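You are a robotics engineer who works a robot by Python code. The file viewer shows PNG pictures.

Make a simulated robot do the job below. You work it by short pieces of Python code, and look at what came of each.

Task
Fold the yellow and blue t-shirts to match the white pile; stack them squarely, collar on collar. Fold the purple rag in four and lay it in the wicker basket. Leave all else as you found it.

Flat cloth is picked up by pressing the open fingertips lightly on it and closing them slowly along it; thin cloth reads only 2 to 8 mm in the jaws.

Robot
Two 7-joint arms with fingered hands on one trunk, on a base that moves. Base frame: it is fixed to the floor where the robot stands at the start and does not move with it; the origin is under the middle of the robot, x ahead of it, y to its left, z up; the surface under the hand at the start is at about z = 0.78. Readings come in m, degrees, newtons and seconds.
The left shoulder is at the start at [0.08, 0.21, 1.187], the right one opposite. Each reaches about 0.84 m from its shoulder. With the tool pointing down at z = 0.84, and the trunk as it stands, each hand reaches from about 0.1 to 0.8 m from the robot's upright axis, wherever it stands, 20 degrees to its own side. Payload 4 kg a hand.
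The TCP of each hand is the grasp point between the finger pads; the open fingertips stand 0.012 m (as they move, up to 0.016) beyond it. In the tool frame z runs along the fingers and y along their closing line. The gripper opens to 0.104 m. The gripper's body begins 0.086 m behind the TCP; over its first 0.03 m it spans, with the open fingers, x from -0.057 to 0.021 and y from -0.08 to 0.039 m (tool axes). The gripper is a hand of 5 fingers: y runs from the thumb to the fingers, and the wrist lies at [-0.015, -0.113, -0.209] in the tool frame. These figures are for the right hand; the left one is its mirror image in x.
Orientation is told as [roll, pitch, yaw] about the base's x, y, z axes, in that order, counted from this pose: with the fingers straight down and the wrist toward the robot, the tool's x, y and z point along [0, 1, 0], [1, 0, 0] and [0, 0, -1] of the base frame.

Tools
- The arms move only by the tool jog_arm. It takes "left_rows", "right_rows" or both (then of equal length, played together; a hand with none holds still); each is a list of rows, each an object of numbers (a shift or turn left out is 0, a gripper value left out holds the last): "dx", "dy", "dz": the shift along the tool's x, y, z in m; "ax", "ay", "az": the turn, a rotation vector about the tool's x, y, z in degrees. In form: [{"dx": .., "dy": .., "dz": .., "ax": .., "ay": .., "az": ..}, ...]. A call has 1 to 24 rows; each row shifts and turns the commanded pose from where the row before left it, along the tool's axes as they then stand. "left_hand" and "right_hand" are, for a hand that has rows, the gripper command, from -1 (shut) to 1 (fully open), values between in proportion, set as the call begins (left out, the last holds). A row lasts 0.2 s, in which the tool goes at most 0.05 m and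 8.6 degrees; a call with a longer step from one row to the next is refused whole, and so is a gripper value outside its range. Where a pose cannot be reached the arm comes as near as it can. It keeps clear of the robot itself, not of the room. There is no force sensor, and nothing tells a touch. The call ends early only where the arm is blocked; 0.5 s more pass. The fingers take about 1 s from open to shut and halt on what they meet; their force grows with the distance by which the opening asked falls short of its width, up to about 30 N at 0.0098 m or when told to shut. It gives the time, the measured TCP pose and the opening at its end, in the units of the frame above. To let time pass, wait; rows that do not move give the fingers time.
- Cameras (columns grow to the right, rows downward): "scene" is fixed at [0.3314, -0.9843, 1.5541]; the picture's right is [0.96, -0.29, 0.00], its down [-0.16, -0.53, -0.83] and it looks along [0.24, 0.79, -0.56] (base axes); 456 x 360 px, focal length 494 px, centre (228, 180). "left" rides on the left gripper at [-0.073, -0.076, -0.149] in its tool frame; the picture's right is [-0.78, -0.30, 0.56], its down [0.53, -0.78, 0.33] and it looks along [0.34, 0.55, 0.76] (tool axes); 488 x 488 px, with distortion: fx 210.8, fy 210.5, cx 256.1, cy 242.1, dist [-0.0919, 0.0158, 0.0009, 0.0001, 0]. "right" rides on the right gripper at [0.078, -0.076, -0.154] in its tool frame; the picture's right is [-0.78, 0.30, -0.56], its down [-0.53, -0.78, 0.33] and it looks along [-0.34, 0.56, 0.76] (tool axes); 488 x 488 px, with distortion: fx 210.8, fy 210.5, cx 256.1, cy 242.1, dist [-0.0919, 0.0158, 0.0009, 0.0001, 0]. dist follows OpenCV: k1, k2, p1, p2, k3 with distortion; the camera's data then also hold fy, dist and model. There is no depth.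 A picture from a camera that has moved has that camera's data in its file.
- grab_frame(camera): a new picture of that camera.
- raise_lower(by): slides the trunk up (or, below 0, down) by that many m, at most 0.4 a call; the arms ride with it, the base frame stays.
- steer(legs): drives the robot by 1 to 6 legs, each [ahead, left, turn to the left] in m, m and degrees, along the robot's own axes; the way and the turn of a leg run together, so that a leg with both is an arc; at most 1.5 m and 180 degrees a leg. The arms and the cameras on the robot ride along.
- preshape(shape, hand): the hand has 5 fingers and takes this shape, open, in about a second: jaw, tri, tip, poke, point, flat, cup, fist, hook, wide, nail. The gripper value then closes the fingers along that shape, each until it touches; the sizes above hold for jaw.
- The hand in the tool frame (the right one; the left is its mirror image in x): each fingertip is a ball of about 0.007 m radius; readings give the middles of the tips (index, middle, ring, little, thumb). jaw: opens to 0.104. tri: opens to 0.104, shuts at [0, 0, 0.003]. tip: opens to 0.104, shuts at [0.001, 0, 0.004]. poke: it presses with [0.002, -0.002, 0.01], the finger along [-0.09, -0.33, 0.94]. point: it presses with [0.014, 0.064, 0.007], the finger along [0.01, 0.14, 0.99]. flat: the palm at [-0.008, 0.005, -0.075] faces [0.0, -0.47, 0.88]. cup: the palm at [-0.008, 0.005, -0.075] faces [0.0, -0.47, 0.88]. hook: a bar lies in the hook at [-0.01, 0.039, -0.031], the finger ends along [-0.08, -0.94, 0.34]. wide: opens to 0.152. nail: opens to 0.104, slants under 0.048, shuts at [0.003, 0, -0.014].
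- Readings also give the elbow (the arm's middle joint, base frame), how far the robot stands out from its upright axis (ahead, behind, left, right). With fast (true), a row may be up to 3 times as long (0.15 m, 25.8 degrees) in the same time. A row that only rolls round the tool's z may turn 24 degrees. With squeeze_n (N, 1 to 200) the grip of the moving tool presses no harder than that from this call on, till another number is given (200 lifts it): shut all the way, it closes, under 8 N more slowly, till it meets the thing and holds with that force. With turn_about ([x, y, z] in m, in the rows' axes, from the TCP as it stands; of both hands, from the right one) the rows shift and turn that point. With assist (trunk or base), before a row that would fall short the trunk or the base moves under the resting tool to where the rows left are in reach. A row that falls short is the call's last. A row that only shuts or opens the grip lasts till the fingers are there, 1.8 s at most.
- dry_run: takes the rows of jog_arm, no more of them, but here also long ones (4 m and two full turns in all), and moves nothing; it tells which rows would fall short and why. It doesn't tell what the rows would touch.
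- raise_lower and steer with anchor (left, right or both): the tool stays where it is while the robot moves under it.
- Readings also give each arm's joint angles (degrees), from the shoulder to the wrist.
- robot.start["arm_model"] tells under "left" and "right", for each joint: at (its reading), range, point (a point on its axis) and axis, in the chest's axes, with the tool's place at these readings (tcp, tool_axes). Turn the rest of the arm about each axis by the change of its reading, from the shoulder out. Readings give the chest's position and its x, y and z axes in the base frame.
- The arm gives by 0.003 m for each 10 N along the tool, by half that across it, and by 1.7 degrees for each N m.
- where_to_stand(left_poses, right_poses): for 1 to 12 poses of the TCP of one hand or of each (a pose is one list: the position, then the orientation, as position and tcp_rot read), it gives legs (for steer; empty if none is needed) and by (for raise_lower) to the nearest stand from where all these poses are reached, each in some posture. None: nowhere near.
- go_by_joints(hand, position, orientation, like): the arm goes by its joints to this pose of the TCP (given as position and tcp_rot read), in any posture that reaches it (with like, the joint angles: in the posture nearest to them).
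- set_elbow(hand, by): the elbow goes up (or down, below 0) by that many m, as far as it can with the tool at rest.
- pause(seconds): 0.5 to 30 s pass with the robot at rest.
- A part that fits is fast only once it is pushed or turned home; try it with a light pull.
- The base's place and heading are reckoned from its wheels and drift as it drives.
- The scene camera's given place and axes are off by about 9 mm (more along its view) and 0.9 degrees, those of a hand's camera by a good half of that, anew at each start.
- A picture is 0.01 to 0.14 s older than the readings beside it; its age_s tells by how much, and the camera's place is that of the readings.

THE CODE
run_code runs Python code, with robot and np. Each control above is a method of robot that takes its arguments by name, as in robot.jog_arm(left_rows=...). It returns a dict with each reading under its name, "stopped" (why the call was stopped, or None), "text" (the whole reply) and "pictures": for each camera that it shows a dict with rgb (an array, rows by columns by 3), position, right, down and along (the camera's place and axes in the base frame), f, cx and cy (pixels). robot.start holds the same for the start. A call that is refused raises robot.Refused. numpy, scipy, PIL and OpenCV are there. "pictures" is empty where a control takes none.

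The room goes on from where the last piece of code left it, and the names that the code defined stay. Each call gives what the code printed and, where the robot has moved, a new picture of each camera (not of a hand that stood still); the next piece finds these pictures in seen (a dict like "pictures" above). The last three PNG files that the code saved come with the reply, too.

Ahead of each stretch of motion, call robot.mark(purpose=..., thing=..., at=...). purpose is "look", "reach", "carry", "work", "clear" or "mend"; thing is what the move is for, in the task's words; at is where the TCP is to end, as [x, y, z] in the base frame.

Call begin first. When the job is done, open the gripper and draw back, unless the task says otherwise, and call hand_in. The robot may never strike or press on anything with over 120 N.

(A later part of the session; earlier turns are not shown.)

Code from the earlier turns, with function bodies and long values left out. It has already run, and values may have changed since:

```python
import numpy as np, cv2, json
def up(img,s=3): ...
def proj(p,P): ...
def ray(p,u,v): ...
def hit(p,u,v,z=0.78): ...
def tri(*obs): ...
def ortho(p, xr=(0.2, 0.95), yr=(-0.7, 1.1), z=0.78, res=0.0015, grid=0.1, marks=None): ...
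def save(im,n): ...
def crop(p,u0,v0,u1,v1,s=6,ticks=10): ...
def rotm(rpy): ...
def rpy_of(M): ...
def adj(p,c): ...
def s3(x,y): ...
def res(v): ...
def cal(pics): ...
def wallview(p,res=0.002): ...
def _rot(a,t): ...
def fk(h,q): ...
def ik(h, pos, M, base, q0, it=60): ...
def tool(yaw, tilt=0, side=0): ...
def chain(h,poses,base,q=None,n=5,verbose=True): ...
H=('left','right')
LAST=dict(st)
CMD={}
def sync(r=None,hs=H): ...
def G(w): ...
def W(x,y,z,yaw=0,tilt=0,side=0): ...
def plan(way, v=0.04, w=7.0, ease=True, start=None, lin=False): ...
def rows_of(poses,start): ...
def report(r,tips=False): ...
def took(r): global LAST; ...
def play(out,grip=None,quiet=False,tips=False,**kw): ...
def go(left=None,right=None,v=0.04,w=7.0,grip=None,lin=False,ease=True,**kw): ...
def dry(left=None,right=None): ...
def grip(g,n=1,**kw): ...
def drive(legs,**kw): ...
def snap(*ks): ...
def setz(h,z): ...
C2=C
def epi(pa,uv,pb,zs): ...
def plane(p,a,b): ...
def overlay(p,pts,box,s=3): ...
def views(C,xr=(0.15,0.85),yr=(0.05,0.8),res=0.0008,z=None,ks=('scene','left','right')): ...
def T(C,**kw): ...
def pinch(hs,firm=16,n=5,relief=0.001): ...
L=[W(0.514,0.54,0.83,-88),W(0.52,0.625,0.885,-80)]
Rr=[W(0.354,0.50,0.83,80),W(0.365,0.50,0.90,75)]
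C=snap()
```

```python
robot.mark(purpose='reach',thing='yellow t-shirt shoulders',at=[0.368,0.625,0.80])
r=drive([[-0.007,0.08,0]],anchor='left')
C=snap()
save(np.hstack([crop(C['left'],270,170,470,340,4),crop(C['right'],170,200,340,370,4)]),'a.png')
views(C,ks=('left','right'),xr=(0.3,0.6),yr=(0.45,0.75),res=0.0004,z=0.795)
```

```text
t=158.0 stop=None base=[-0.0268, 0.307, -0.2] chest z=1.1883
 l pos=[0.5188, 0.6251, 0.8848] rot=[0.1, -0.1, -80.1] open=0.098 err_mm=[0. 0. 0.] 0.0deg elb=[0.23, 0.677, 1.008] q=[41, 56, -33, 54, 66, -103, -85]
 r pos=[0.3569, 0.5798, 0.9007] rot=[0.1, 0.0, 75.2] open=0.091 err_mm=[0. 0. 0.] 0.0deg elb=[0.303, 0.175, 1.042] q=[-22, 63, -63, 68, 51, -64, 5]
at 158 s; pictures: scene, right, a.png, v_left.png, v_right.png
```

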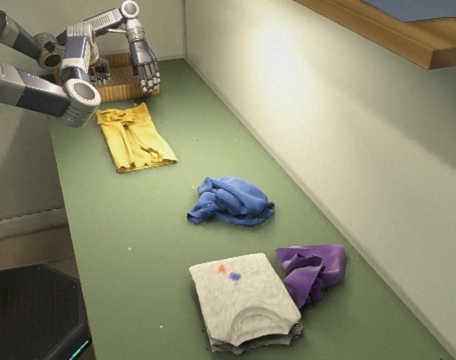

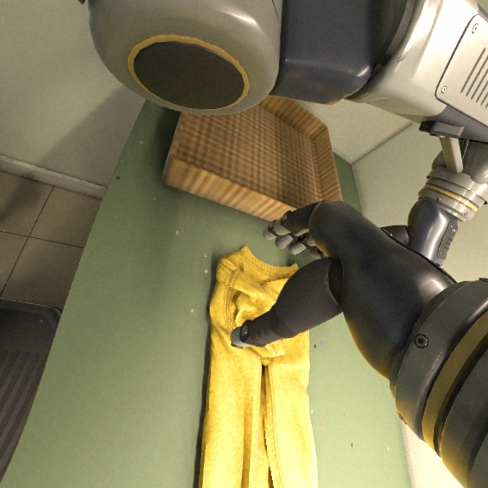

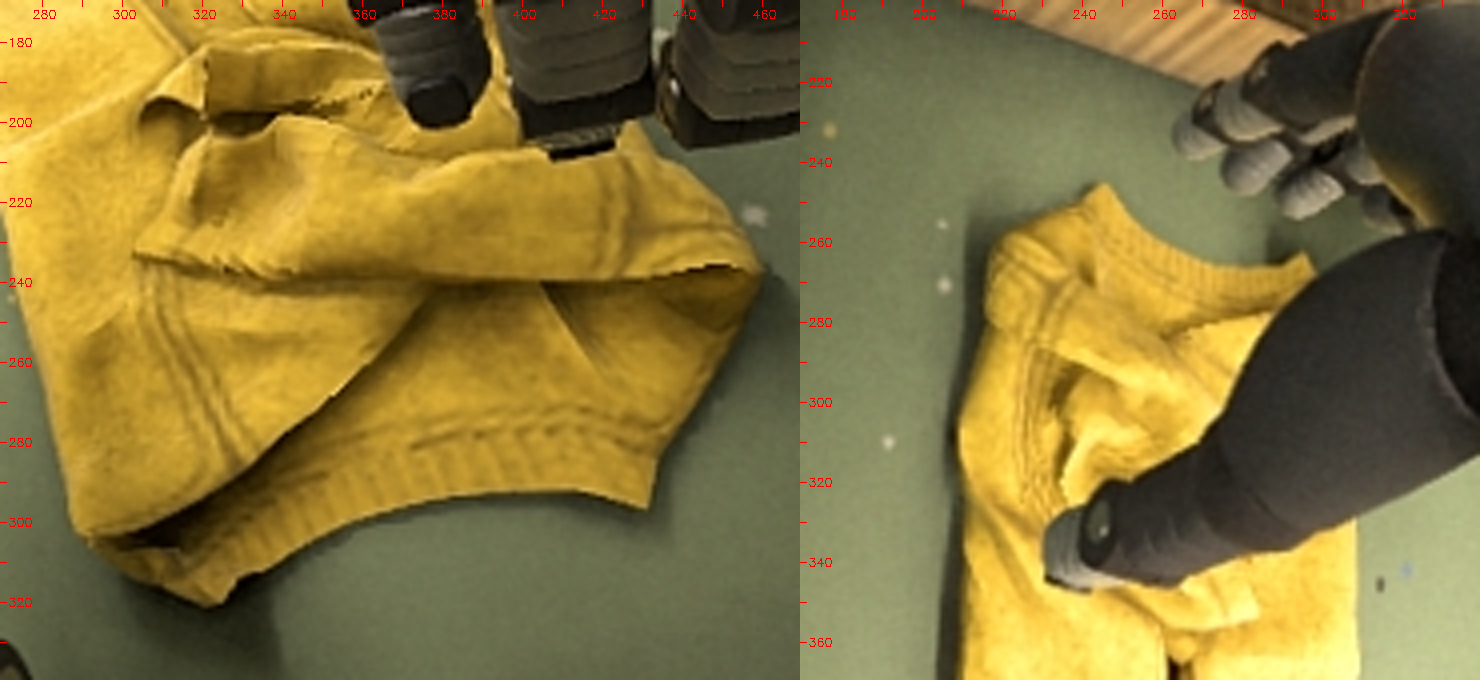

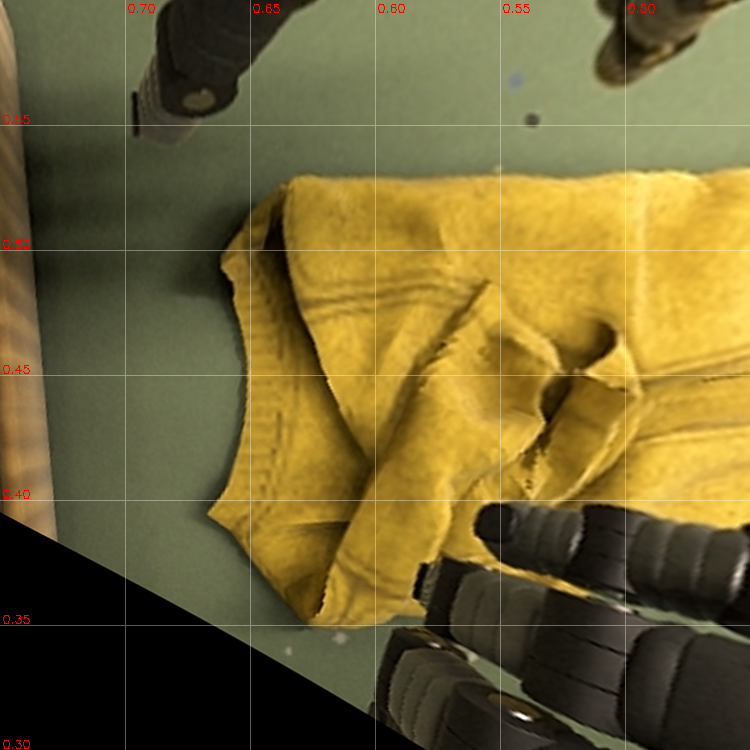

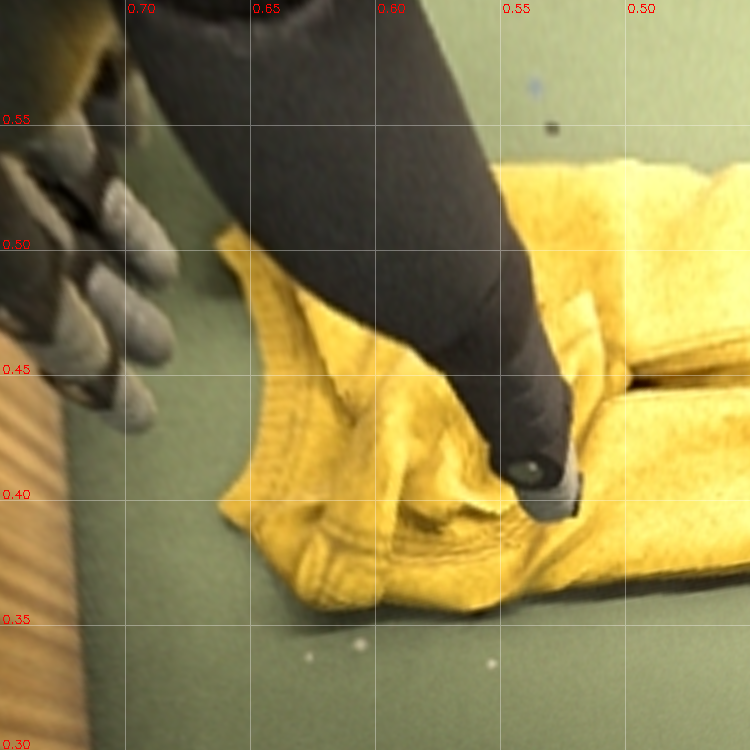

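```python
b2=(-0.0268,0.307,0,1.187)
chain('left',[(.511,.64,.793,-85,2),(.52,.45,.91,-80,-10),(.534,.268,.815,-70,-25)],b2,np.array(LAST['left_joint angles']))
chain('right',[(.372,.625,.793,85,0),(.384,.45,.91,80,15),(.395,.268,.815,75,30)],b2,np.array(LAST['right_joint angles']))
L=[W(0.512,0.640,0.835,-85,2),W(0.512,0.640,0.7925,-85,2)]
Rr=[W(0.373,0.625,0.835,84,0),W(0.373,0.625,0.793,84,-1)]
dry(L,Rr)
go(L,Rr,v=[0.025,0.016],grip={'left':0.042,'right':0.046},tips=True)
Cb=snap('left','right')
robot.mark(purpose='work',thing='yellow t-shirt collar end',at=[0.534,0.268,0.815])
play({h:[CMD[h]]*6 for h in H},{h:0 for h in H},squeeze_n=7.5,tips=True)
C=snap()
save(np.vstack([np.hstack([crop(c[k],170,200,380,370,3) for c in (Cb,C)]) for k in H]),'a.png')
```

```text
l [  0.51   0.64   0.79 -85.     2.     0.  ] err 0.000 [  40.   54.  -35.   38.   65.  -96. -103.] elb [0.23 0.67 1.  ] wr [0.52 0.76 1.  ]
l [  0.52   0.45   0.91 -80.   -10.     0.  ] err 0.000 [ 23.  55. -39.  70.  58. -99. -55.] elb [0.27 0.62 1.  ] wr [0.52 0.53 1.14]
l [  0.53   0.27   0.82 -70.   -25.     0.  ] err 0.000 [-12.  62. -46.  37.  46. -80. -33.] elb [0.31 0.48 1.04] wr [0.54 0.29 1.05]
r [ 0.37  0.62  0.79 85.    0.    0.  ] err 0.000 [-35.  60. -61.  37.  65. -47. -24.] elb [0.28 0.23 1.03] wr [0.38 0.51 1.  ]
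r [ 0.38  0.45  0.91 80.   15.    0.  ] err 0.000 [ 13.  45. -66.  94.  59. -60. -20.] elb [0.25 0.03 0.97] wr [0.37 0.29 1.08]
r [ 0.4   0.27  0.82 75.   30.    0.  ] err 0.000 [ 70.  14. -77.  91.  78. -71. -76.] elb [0.06 0.02 0.9 ] wr [0.36 0.07 0.94]
every row is in reach
left fingertips at the last pose, as now bent (base frame): [[0.51, 0.585, 0.79], [0.528, 0.582, 0.79], [0.544, 0.583, 0.794], [0.559, 0.588, 0.813], [0.507, 0.7, 0.788]]
right fingertips at the last pose, as now bent (base frame): [[0.372, 0.678, 0.788], [0.389, 0.676, 0.788], [0.405, 0.675, 0.792], [0.421, 0.674, 0.809], [0.367, 0.573, 0.791]]
t=159.9 stop=None base=[-0.0267, 0.307, -0.2] chest z=1.1884
 l pos=[0.5119, 0.6399, 0.7938] rot=[0.0, -2.2, -84.8] open=0.0414 err_mm=[-0.1 -0.1  1.3] 0.3deg elb=[0.228, 0.668, 0.998] q=[40, 54, -33, 38, 64, -97, -103]
   tips=[[-0.0058, 0.027, 0.0043], [0.0106, 0.0274, 0.0034], [0.027, 0.0281, 0.0015], [0.0428, 0.0299, -0.0123], [-0.0002, -0.0282, 0.0033]] z=[0.7905 0.7915 0.7934 0.8072 0.7894]
 r pos=[0.3724, 0.6257, 0.7939] rot=[-0.2, 1.1, 84.1] open=0.0466 err_mm=[-0.6  0.7  0.9] 0.2deg elb=[0.269, 0.233, 1.034] q=[-37, 61, -58, 35, 62, -48, -23]
   tips=[[0.0066, 0.03, 0.0037], [-0.0113, 0.0297, 0.004], [-0.0273, 0.0308, 0.0003], [-0.043, 0.0324, -0.0113], [0.0002, -0.0306, 0.0031]] z=[0.7896 0.7894 0.7931 0.8047 0.7914]
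t=161.9 stop=None base=[-0.0267, 0.307, -0.2] chest z=1.1883
 l pos=[0.5125, 0.639, 0.7955] rot=[0.1, -2.4, -84.8] open=0.0 err_mm=[ 0.5 -1.   3. ] 0.5deg elb=[0.228, 0.668, 0.999] q=[40, 54, -33, 38, 65, -97, -103]
   tips=[[-0.0068, 0.0109, 0.0064], [0.0113, 0.0081, 0.0048], [0.0263, -0.0001, 0.0011], [0.0432, 0.0024, -0.0126], [-0.0002, -0.0098, 0.0046]] z=[0.7896 0.7911 0.7944 0.8083 0.7905]
 r pos=[0.3731, 0.625, 0.7941] rot=[-0.2, 1.1, 84.1] open=0.0048 err_mm=[0.1 0.  1.1] 0.2deg elb=[0.269, 0.234, 1.034] q=[-37, 61, -58, 35, 62, -48, -24]
   tips=[[0.0064, 0.0013, 0.0045], [-0.011, 0.0029, 0.0056], [-0.0267, 0.0039, 0.0], [-0.0423, 0.0048, -0.0115], [-0.0002, -0.022, 0.003]] z=[0.7896 0.7885 0.7941 0.8057 0.7915]
at 163 s; pictures: scene, right, left, a.png
```

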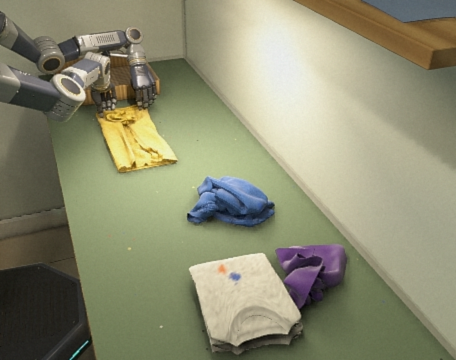

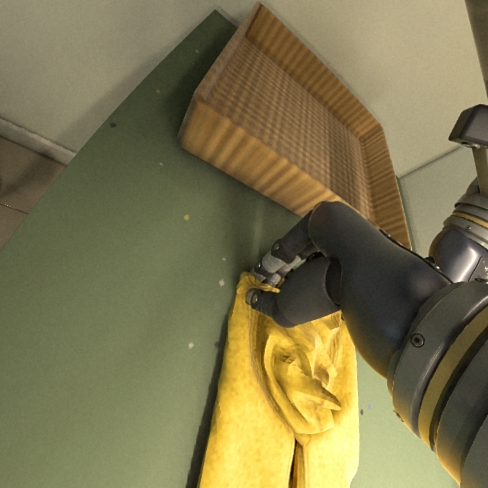

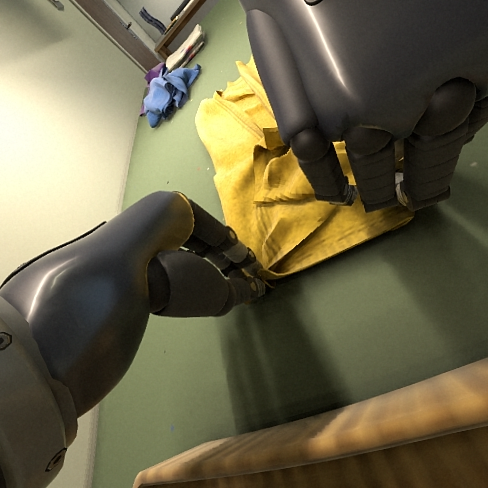

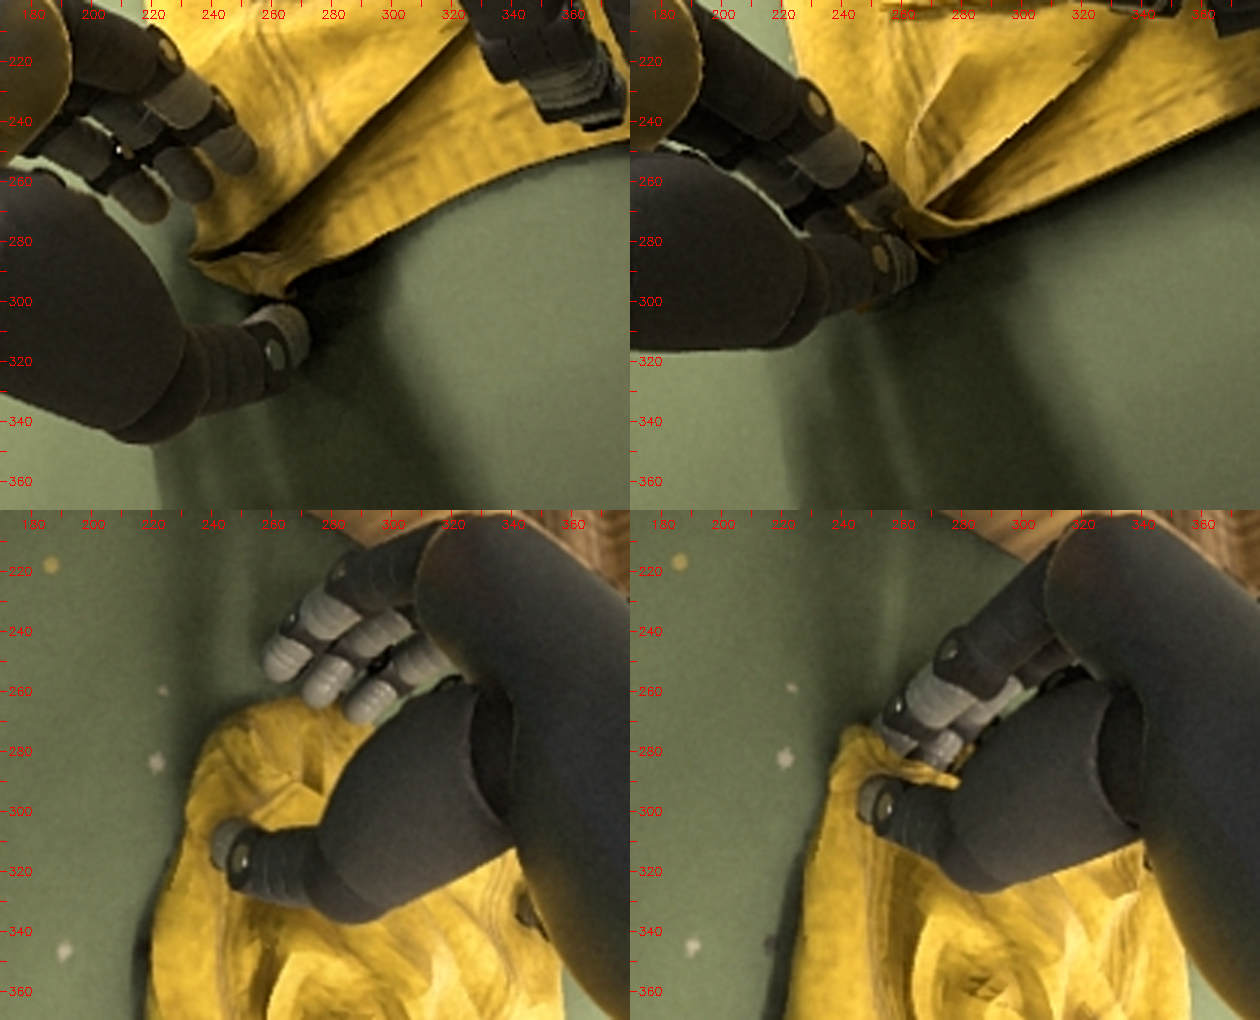

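```python
L=[W(0.513,0.622,0.835,-85,1),W(0.517,0.55,0.895,-83,-4),W(0.523,0.45,0.915,-80,-10),W(0.529,0.345,0.885,-77,-17),W(0.534,0.282,0.83,-75,-24)]
Rr=[W(0.374,0.612,0.835,84,2),W(0.378,0.548,0.895,84,8),W(0.384,0.452,0.915,84,15),W(0.39,0.35,0.885,84,22),W(0.395,0.288,0.83,84,28)]
dry(L,Rr)
r=go(L,Rr,v=[0.018,0.028,0.03,0.028,0.02],grip={'left':0,'right':0},squeeze_n=12,tips=True)
C=snap()
save(crop(C['scene'],60,80,230,200,6),'a.png')
views(C,ks=('left','right'),xr=(0.3,0.62),yr=(0.15,0.55),res=0.0005,z=0.805)
```

```text
every row is in reach
left fingertips at the last pose, as now bent (base frame): [[0.529, 0.276, 0.822], [0.545, 0.282, 0.822], [0.56, 0.29, 0.829], [0.577, 0.288, 0.84], [0.531, 0.29, 0.829]]
right fingertips at the last pose, as now bent (base frame): [[0.39, 0.289, 0.827], [0.406, 0.29, 0.827], [0.422, 0.285, 0.83], [0.437, 0.28, 0.842], [0.395, 0.275, 0.82]]
t=167.9 stop=None base=[-0.0267, 0.307, -0.2] chest z=1.1876
 l pos=[0.5337, 0.2823, 0.8302] rot=[0.2, 23.8, -75.2] open=0.0 err_mm=[-0.3  0.3  0.2] 0.4deg elb=[0.31, 0.495, 1.029] q=[-7, 61, -46, 45, 47, -84, -38]
   tips=[[-0.0057, 0.0094, 0.005], [0.0106, 0.0053, 0.0061], [0.0263, -0.0001, 0.0011], [0.0431, 0.0011, -0.0129], [-0.0001, -0.0047, 0.0043]] z=[0.8218 0.8225 0.8293 0.8417 0.8282]
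 r pos=[0.395, 0.288, 0.8304] rot=[0.2, -28.0, 83.9] open=0.0 err_mm=[0.  0.  0.4] 0.2deg elb=[0.105, 0.003, 0.905] q=[50, 21, -65, 88, 81, -74, -74]
   tips=[[0.0071, 0.0, 0.0033], [-0.0106, 0.0008, 0.0041], [-0.0273, -0.0003, 0.0005], [-0.0433, 0.0017, -0.0113], [0.0002, -0.0138, 0.0035]] z=[0.8275 0.8271 0.8297 0.841  0.8208]
at 168 s; pictures: scene, right, left, a.png, v_left.png, v_right.png
```

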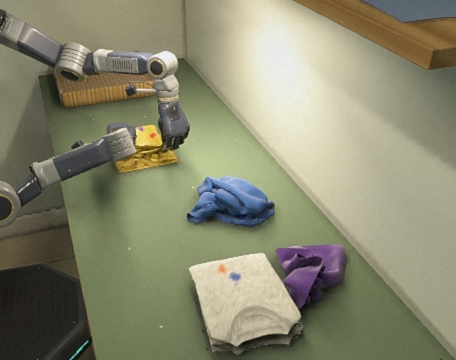

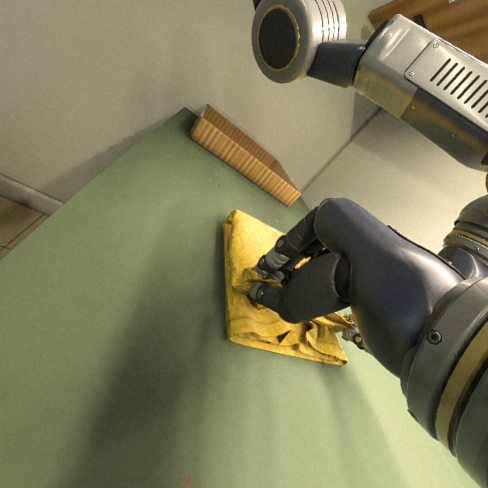

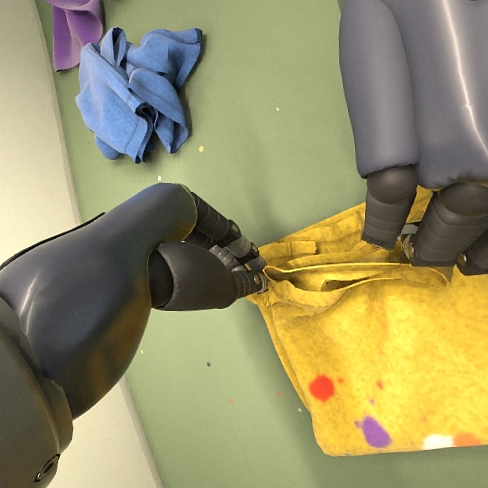

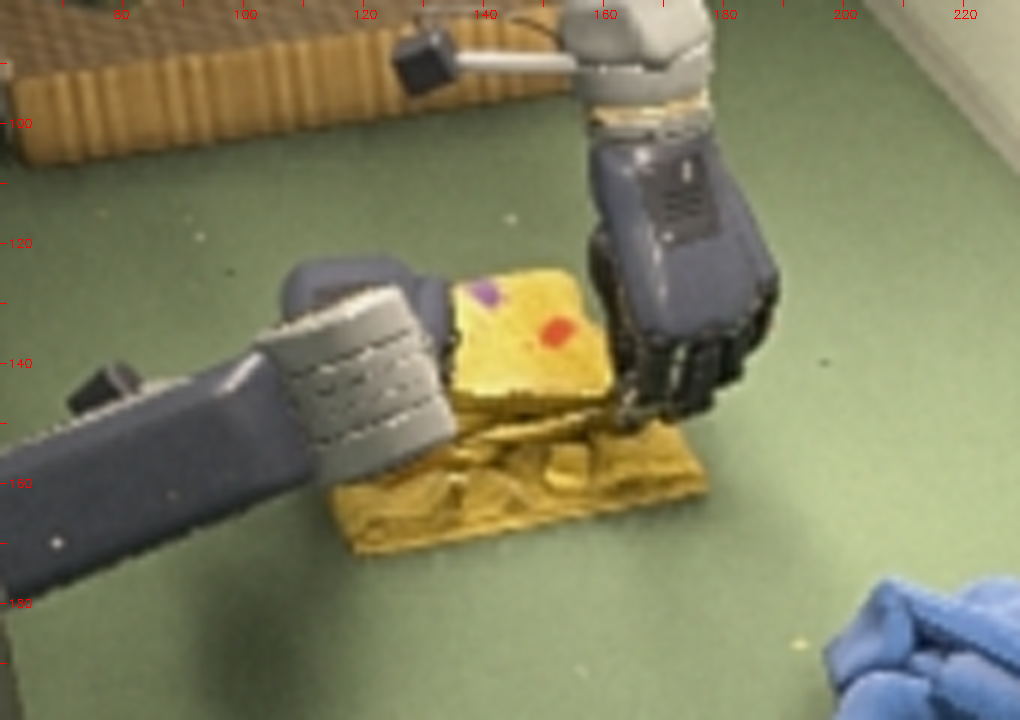

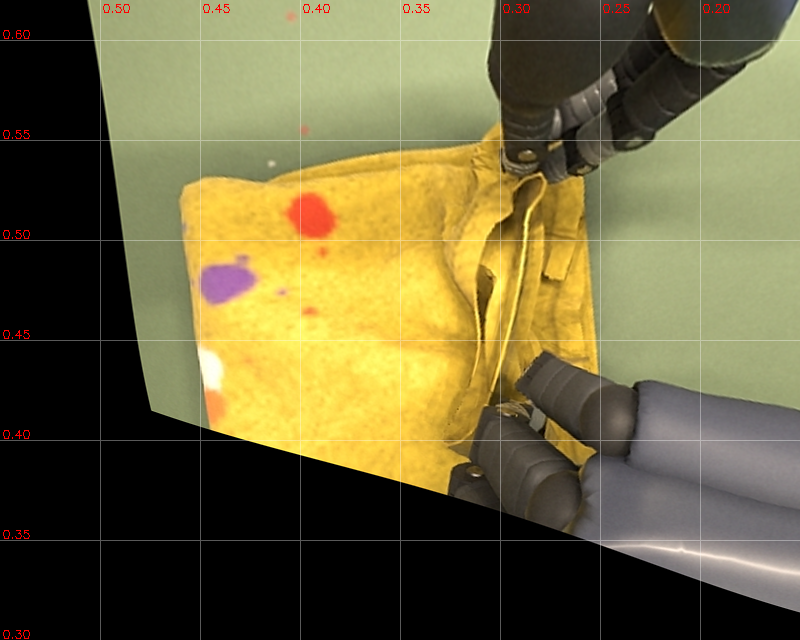

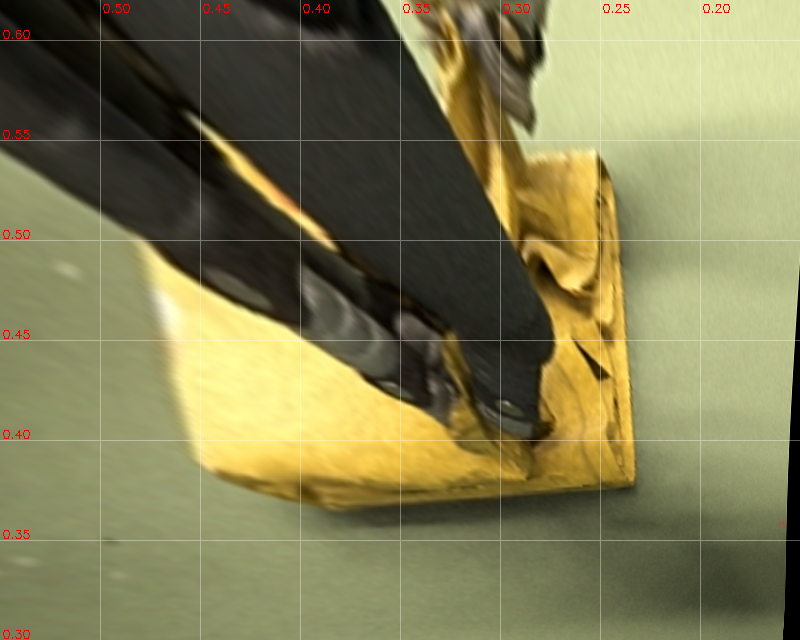

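```python
go([W(0.537,0.257,0.817,-75,-27)],[W(0.396,0.271,0.817,84,32)],v=0.012,quiet=True)
robot.mark(purpose='clear',thing='yellow t-shirt collar',at=[0.54,0.30,0.93])
grip({'left':0.018,'right':0.018},quiet=True)
L=[W(0.538,0.236,0.818,-75,-27),W(0.54,0.218,0.826,-75,-24),W(0.542,0.225,0.88,-75,-14),W(0.54,0.36,0.94,-75,0)]
Rr=[W(0.397,0.25,0.818,84,32),W(0.398,0.228,0.826,84,28),W(0.396,0.225,0.88,80,18),W(0.385,0.30,0.94,70,4)]
r=go(L,Rr,v=[0.012,0.015,0.03,0.04])
C=snap(); views(C,ks=('left','right'),xr=(0.3,0.62),yr=(0.15,0.55),res=0.0005,z=0.805)
save(crop(C['scene'],60,80,230,200,6),'a.png')
```

```text
t=173.1 stop=None base=[-0.0268, 0.307, -0.2] chest z=1.1884
 l pos=[0.5396, 0.3603, 0.9404] rot=[0.0, -0.1, -75.0] open=0.0189 err_mm=[-0.4  0.3  0.4] 0.1deg elb=[0.282, 0.58, 1.003] q=[14, 55, -34, 70, 59, -92, -46]
 r pos=[0.3847, 0.3007, 0.9403] rot=[0.2, -4.0, 70.0] open=0.017 err_mm=[-0.3  0.7  0.3] 0.2deg elb=[0.218, -0.029, 0.968] q=[31, 44, -62, 109, 59, -83, -14]
at 173 s; pictures: scene, right, left, v_left.png, v_right.png, a.png
```

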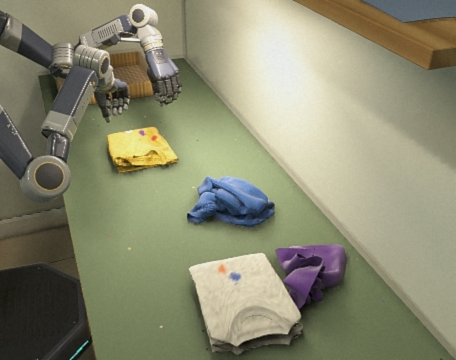

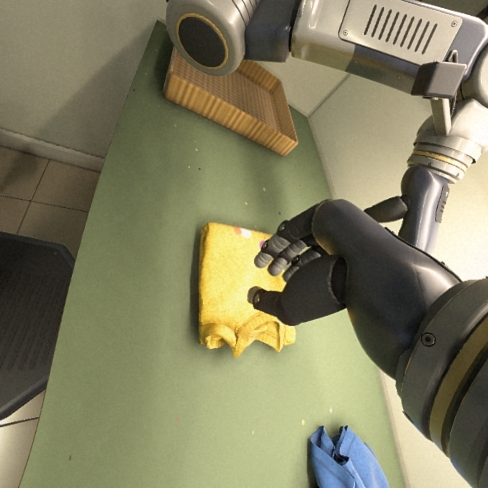

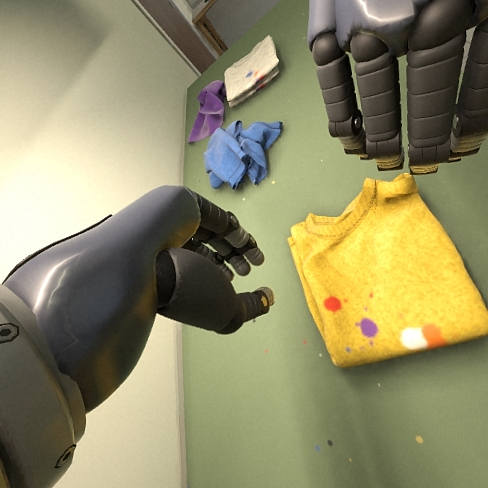

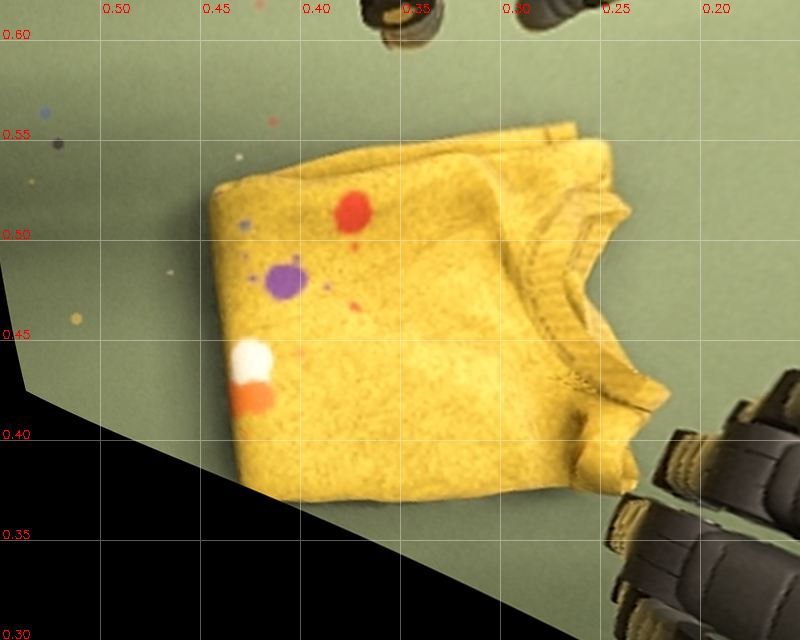

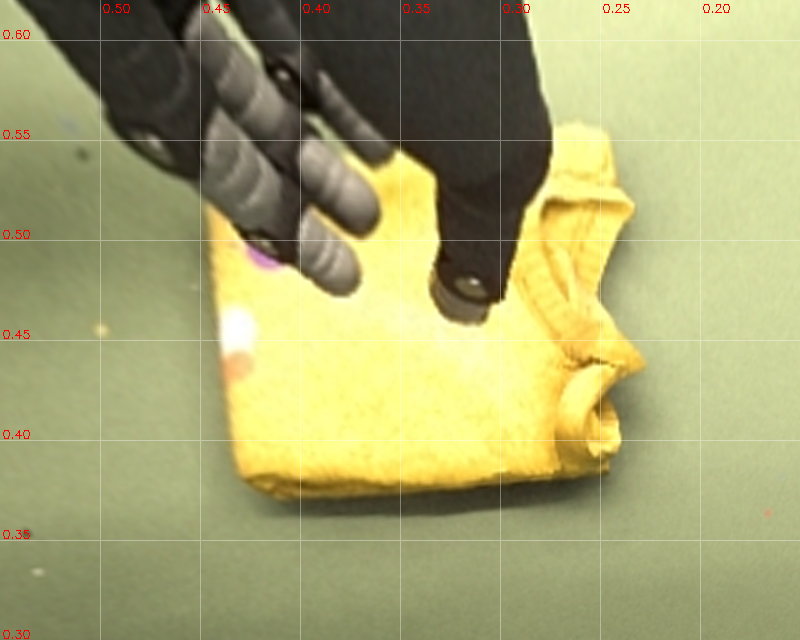

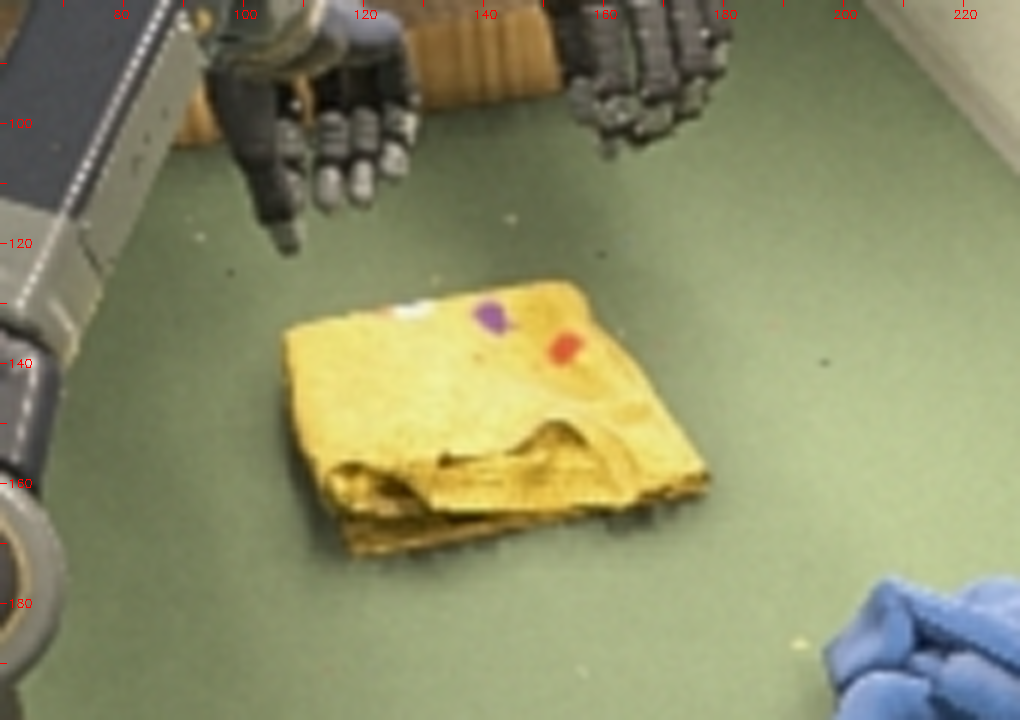

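```python
C13=C
def hitwall(p,u,v):
    d=ray(p,u,v);o=np.array(p['position']); t=(0.868-0.08*o[1]-o[0])/(d[0]+0.08*d[1]); return o+t*d
print('bracket',hitwall(C2['left'],224,76).round(3),hitwall(C2['left'],249,109).round(3),hit(C2['left'],261,33,1.39).round(3),hit(C2['left'],286,1,1.39).round(3))
print('near fold corner',T(C,r=(207,223),s=(106.5,134.5)))
print('far fold corner',T(C,l=(336,366),s=(154,126.5)))
print('white dot',T(C,l=(414,338),r=(246,233),s=(128,131)),'red',T(C,l=(333,304),s=(153.5,137.5)))
print('near tip',T(C,l=(366,178),r=(237,357)),'far tip',T(C,l=(309,213),r=(279,351)))
b3=(0.03,-0.38,0,1.187)
ql=chain('left',[(.512,.43,.795,-78,5),(.53,.26,1.08,-78,10)],b2,np.array(LAST['left_joint angles']))
qr=chain('right',[(.388,.42,.795,84,-3),(.405,.25,1.08,80,10)],b2,np.array(LAST['right_joint angles']))
chain('left',[(.635,-.45,1.06,-82,5),(.635,-.33,.95,-82,0),(.635,-.24,.84,-82,0)],b3,ql)
chain('right',[(.51,-.45,1.06,76,5),(.51,-.33,.95,76,0),(.51,-.24,.84,76,0)],b3,qr)
```

```text
bracket [ 0.898 -0.378  1.396] [ 0.898 -0.379  1.276] [ 0.733 -0.384  1.39 ] [ 0.644 -0.38   1.39 ]
near fold corner (array([0.3753, 0.4215, 0.8124]), [0.0019, 0.0019])
far fold corner (array([0.5252, 0.4442, 0.8071]), [0.0008, 0.0008])
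white dot (array([0.4418, 0.422 , 0.8175]), [0.0039, 0.0054, 0.0033]) red (array([0.5125, 0.3745, 0.806 ]), [0.0, 0.0])
near tip (array([0.4264, 0.2303, 0.8274]), [0.0016, 0.0016]) far tip (array([0.5162, 0.2345, 0.8058]), [0.0011, 0.0011])
l [  0.51   0.43   0.8  -78.     5.     0.  ] err 0.000 [ 25.  38. -35.  65.  60. -83. -72.] elb [0.21 0.6  0.94] wr [0.5  0.56 0.99]
l [  0.53   0.26   1.08 -78.    10.     0.  ] err 0.000 [  3.  70. -29.  67.  67. -91. -34.] elb [0.33 0.54 1.07] wr [0.51 0.41 1.27]
r [ 0.39  0.42  0.8  84.   -3.    0.  ] err 0.000 [  7.  43. -69.  79.  55. -65. -27.] elb [0.25 0.05 0.97] wr [0.39 0.32 1.01]
r [ 0.4   0.25  1.08 80.   10.    0.  ] err 0.000 [ 32.  63. -43. 102.  88. -95. -22.] elb [ 0.27 -0.05  1.04] wr [0.39 0.1  1.27]
l [  0.64  -0.45   1.06 -82.     5.     0.  ] err 0.000 [ -5.  79. -31.  43.  67. -88. -47.] elb [ 0.4  -0.18  1.11] wr [ 0.63 -0.32  1.26]
l [  0.64  -0.33   0.95 -82.     0.     0.  ] err 0.000 [  9.  65. -34.  51.  65. -90. -58.] elb [ 0.37 -0.12  1.05] wr [ 0.63 -0.22  1.16]
l [  0.64  -0.24   0.84 -82.     0.     0.  ] err 0.000 [ 18.  56. -35.  44.  64. -85. -76.] elb [ 0.34 -0.09  1.01] wr [ 0.63 -0.13  1.05]
r [ 0.51 -0.45  1.06 76.    5.    0.  ] err 0.000 [ 30.  66. -46.  92.  83. -94. -26.] elb [ 0.34 -0.74  1.05] wr [ 0.49 -0.58  1.26]
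r [ 0.51 -0.33  0.95 76.    0.    0.  ] err 0.000 [ 15.  59. -58.  86.  67. -80. -20.] elb [ 0.35 -0.67  1.02] wr [ 0.5  -0.44  1.16]
r [ 0.51 -0.24  0.84 76.    0.    0.  ] err 0.000 [  0.  53. -63.  69.  59. -62. -22.] elb [ 0.35 -0.61  1.  ] wr [ 0.5  -0.35  1.05]
at 173 s; pictures: none, as the robot has not moved
```

```python
robot.mark(purpose='reach',thing='yellow t-shirt packet',at=[0.51,0.433,0.797])
L=[W(0.512,0.43,0.855,-82,7),W(0.509,0.432,0.7965,-83,8)]
Rr=[W(0.39,0.415,0.855,88,-6),W(0.392,0.419,0.7965,92,-8)]
dry(L,Rr)
r=go(L,Rr,v=[0.035,0.016],grip={'left':0.032,'right':0.032},tips=True)
Cb=snap()
save(np.hstack([crop(Cb[k],150,170,380,380,3) for k in H]),'a.png')
```

```text
every row is in reach
left fingertips at the last pose, as now bent (base frame): [[0.505, 0.415, 0.795], [0.522, 0.417, 0.795], [0.538, 0.42, 0.799], [0.554, 0.421, 0.811], [0.507, 0.449, 0.791]]
right fingertips at the last pose, as now bent (base frame): [[0.385, 0.434, 0.79], [0.402, 0.436, 0.79], [0.419, 0.436, 0.794], [0.434, 0.44, 0.806], [0.393, 0.402, 0.796]]
t=175.4 stop=None base=[-0.0267, 0.307, -0.1] chest z=1.1878
 l pos=[0.5084, 0.433, 0.7969] rot=[-0.1, -7.9, -82.7] open=0.0322 err_mm=[-0.6  1.   0.4] 0.3deg elb=[0.207, 0.599, 0.944] q=[26, 39, -34, 62, 64, -86, -79]
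   tips=[[-0.0054, 0.0232, 0.0035], [0.0113, 0.0228, 0.0037], [0.0274, 0.0226, 0.0004], [0.0434, 0.0252, -0.0119], [0.0001, -0.0242, 0.0024]] z=[0.7966 0.7963 0.7996 0.8121 0.7912]
 r pos=[0.3917, 0.4199, 0.7973] rot=[-0.1, 8.2, 91.8] open=0.0303 err_mm=[-0.3  0.9  0.8] 0.3deg elb=[0.275, 0.069, 0.986] q=[1, 49, -68, 72, 60, -69, -33]
   tips=[[0.0068, 0.0223, 0.0038], [-0.01, 0.023, 0.0035], [-0.0287, 0.0238, -0.0002], [-0.0427, 0.0247, -0.012], [0.0004, -0.0232, 0.0035]] z=[0.7903 0.7906 0.7942 0.8057 0.7971]
at 175 s; pictures: scene, right, left, a.png
```

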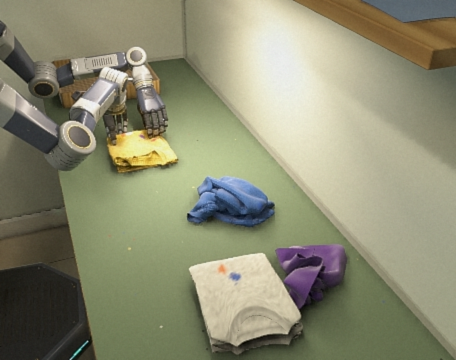

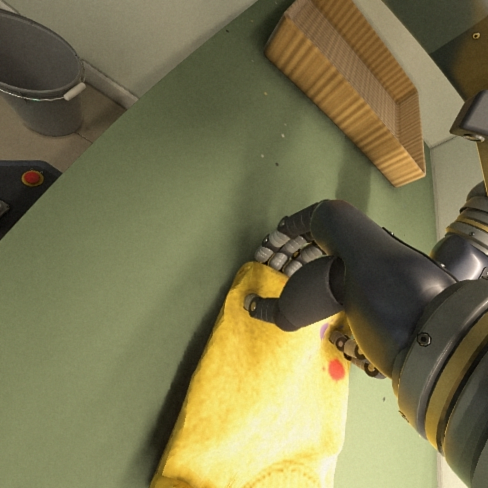

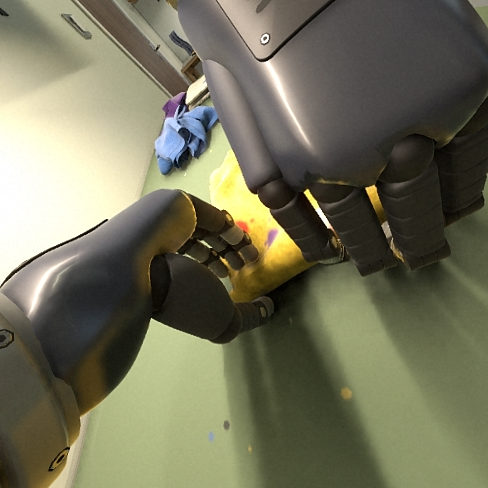

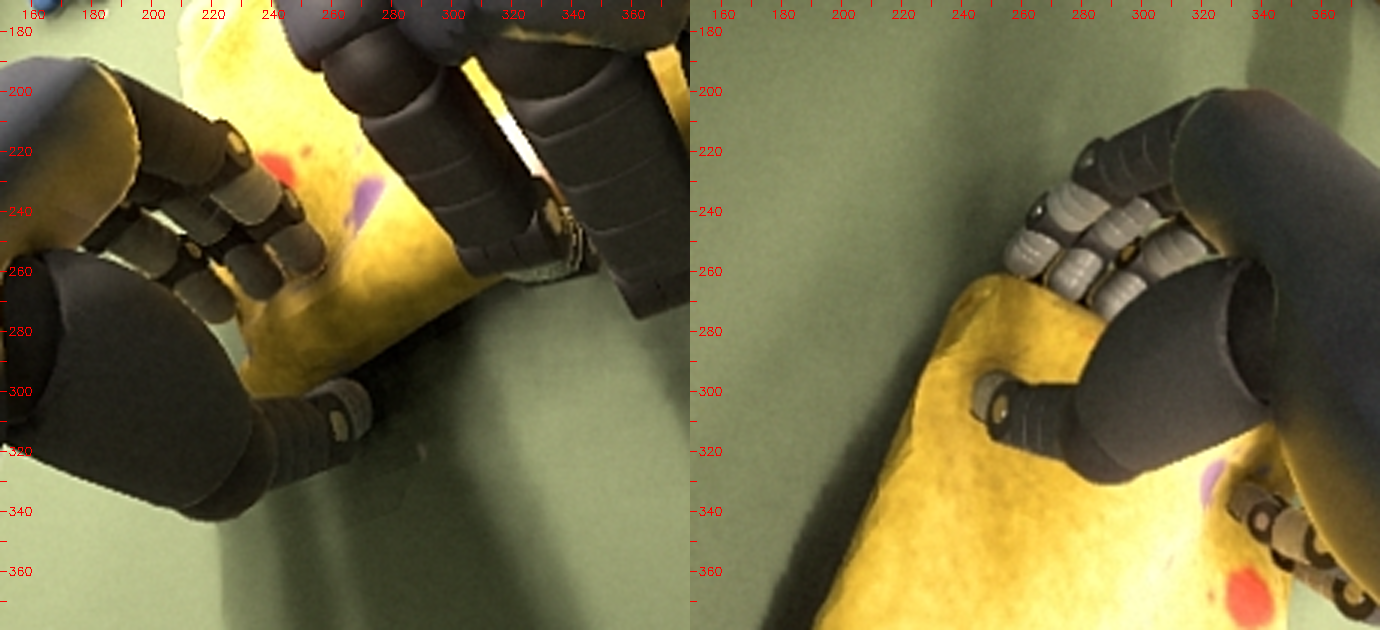

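```python
robot.mark(purpose='carry',thing='yellow t-shirt packet',at=[0.635,-0.24,0.84])
go([W(0.509,0.432,0.794,-83,5)],[W(0.392,0.419,0.7945,92,-5)],v=0.01,tips=True)
out=plan({'left':[W(0.510,0.423,0.7945,-83,3)],'right':[W(0.392,0.410,0.795,92,-3)]},v=0.0025)
for h in H: out[h]+= [out[h][-1]]*3
play(out,{h:0 for h in H},squeeze_n=7.5,tips=True)
Cb=snap('left','right')
r=go([W(0.512,0.418,0.825,-83,3),W(0.515,0.40,0.87,-82,4)],[W(0.394,0.405,0.825,92,-2),W(0.397,0.387,0.87,90,0)],v=0.016,grip={h:0 for h in H},squeeze_n=14,tips=True)
C=snap()
save(np.vstack([np.hstack([crop(c[k],150,190,380,380,3) for c in (Cb,C)]) for k in H]),'a.png')
save(crop(C['scene'],60,80,230,200,6),'b.png')
```

```text
t=176.0 stop=None base=[-0.0268, 0.307, -0.1] chest z=1.1879
 l pos=[0.5088, 0.4332, 0.7967] rot=[0.1, -5.4, -83.3] open=0.0314 err_mm=[-0.2  1.2  2.7] 0.5deg elb=[0.211, 0.599, 0.946] q=[26, 40, -35, 62, 63, -86, -78]
   tips=[[-0.0054, 0.0232, 0.0035], [0.0113, 0.0228, 0.0037], [0.0274, 0.0226, 0.0004], [0.0434, 0.0252, -0.0119], [0.0001, -0.0242, 0.0024]] z=[0.7954 0.7952 0.7985 0.811  0.792 ]
 r pos=[0.3915, 0.4198, 0.7965] rot=[-0.3, 5.2, 91.7] open=0.0314 err_mm=[-0.5  0.8  2. ] 0.5deg elb=[0.27, 0.06, 0.982] q=[3, 48, -69, 73, 61, -67, -35]
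   tips=[[0.0068, 0.0223, 0.0038], [-0.01, 0.023, 0.0035], [-0.0287, 0.0238, -0.0002], [-0.0427, 0.0247, -0.012], [-0.0004, -0.0246, 0.0023]] z=[0.7907 0.791  0.7947 0.8064 0.7964]
t=178.2 stop=None base=[-0.0267, 0.307, -0.2] chest z=1.1878
 l pos=[0.5102, 0.4244, 0.7975] rot=[0.2, -3.3, -82.9] open=0.0041 err_mm=[0.2 1.4 3. ] 0.4deg elb=[0.215, 0.596, 0.947] q=[24, 40, -36, 63, 61, -86, -75]
   tips=[[-0.0062, 0.0135, 0.004], [0.0111, 0.0107, 0.0041], [0.0278, 0.0055, 0.0006], [0.0431, 0.0072, -0.0115], [0.0003, -0.0073, 0.0039]] z=[0.7943 0.7941 0.7973 0.8095 0.7932]
 r pos=[0.3922, 0.4124, 0.7985] rot=[0.0, 2.9, 92.1] open=0.0 err_mm=[0.2 2.4 3.5] 0.1deg elb=[0.262, 0.05, 0.976] q=[6, 46, -68, 75, 62, -66, -38]
   tips=[[0.0064, 0.0014, 0.004], [-0.0109, 0.0047, 0.0048], [-0.0282, 0.001, 0.0006], [-0.0434, 0.0012, -0.0118], [-0.0007, -0.0174, 0.004]] z=[0.7944 0.7935 0.7979 0.8102 0.7954]
t=180.5 stop=None base=[-0.0267, 0.307, -0.2] chest z=1.1885
 l pos=[0.5145, 0.4009, 0.8701] rot=[-0.1, -4.2, -82.1] open=0.003 err_mm=[-0.5  0.9  0.1] 0.2deg elb=[0.236, 0.595, 0.963] q=[22, 45, -34, 70, 62, -91, -64]
   tips=[[-0.0065, 0.0137, 0.0039], [0.0111, 0.0107, 0.0041], [0.0278, 0.0055, 0.0006], [0.0431, 0.0072, -0.0115], [0.0002, -0.0049, 0.0032]] z=[0.8672 0.8668 0.8699 0.882  0.8665]
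 r pos=[0.3974, 0.3877, 0.8696] rot=[-0.1, -0.1, 89.9] open=0.0 err_mm=[ 0.4  0.7 -0.4] 0.2deg elb=[0.267, 0.025, 0.987] q=[12, 50, -65, 86, 65, -74, -33]
   tips=[[0.0026, 0.0023, 0.0036], [-0.0102, 0.004, 0.004], [-0.0275, 0.0014, -0.0002], [-0.0434, 0.0012, -0.0118], [-0.0022, -0.0152, 0.0041]] z=[0.866  0.8656 0.8699 0.8815 0.8655]
at 180 s; pictures: scene, right, left, a.png, b.png
```

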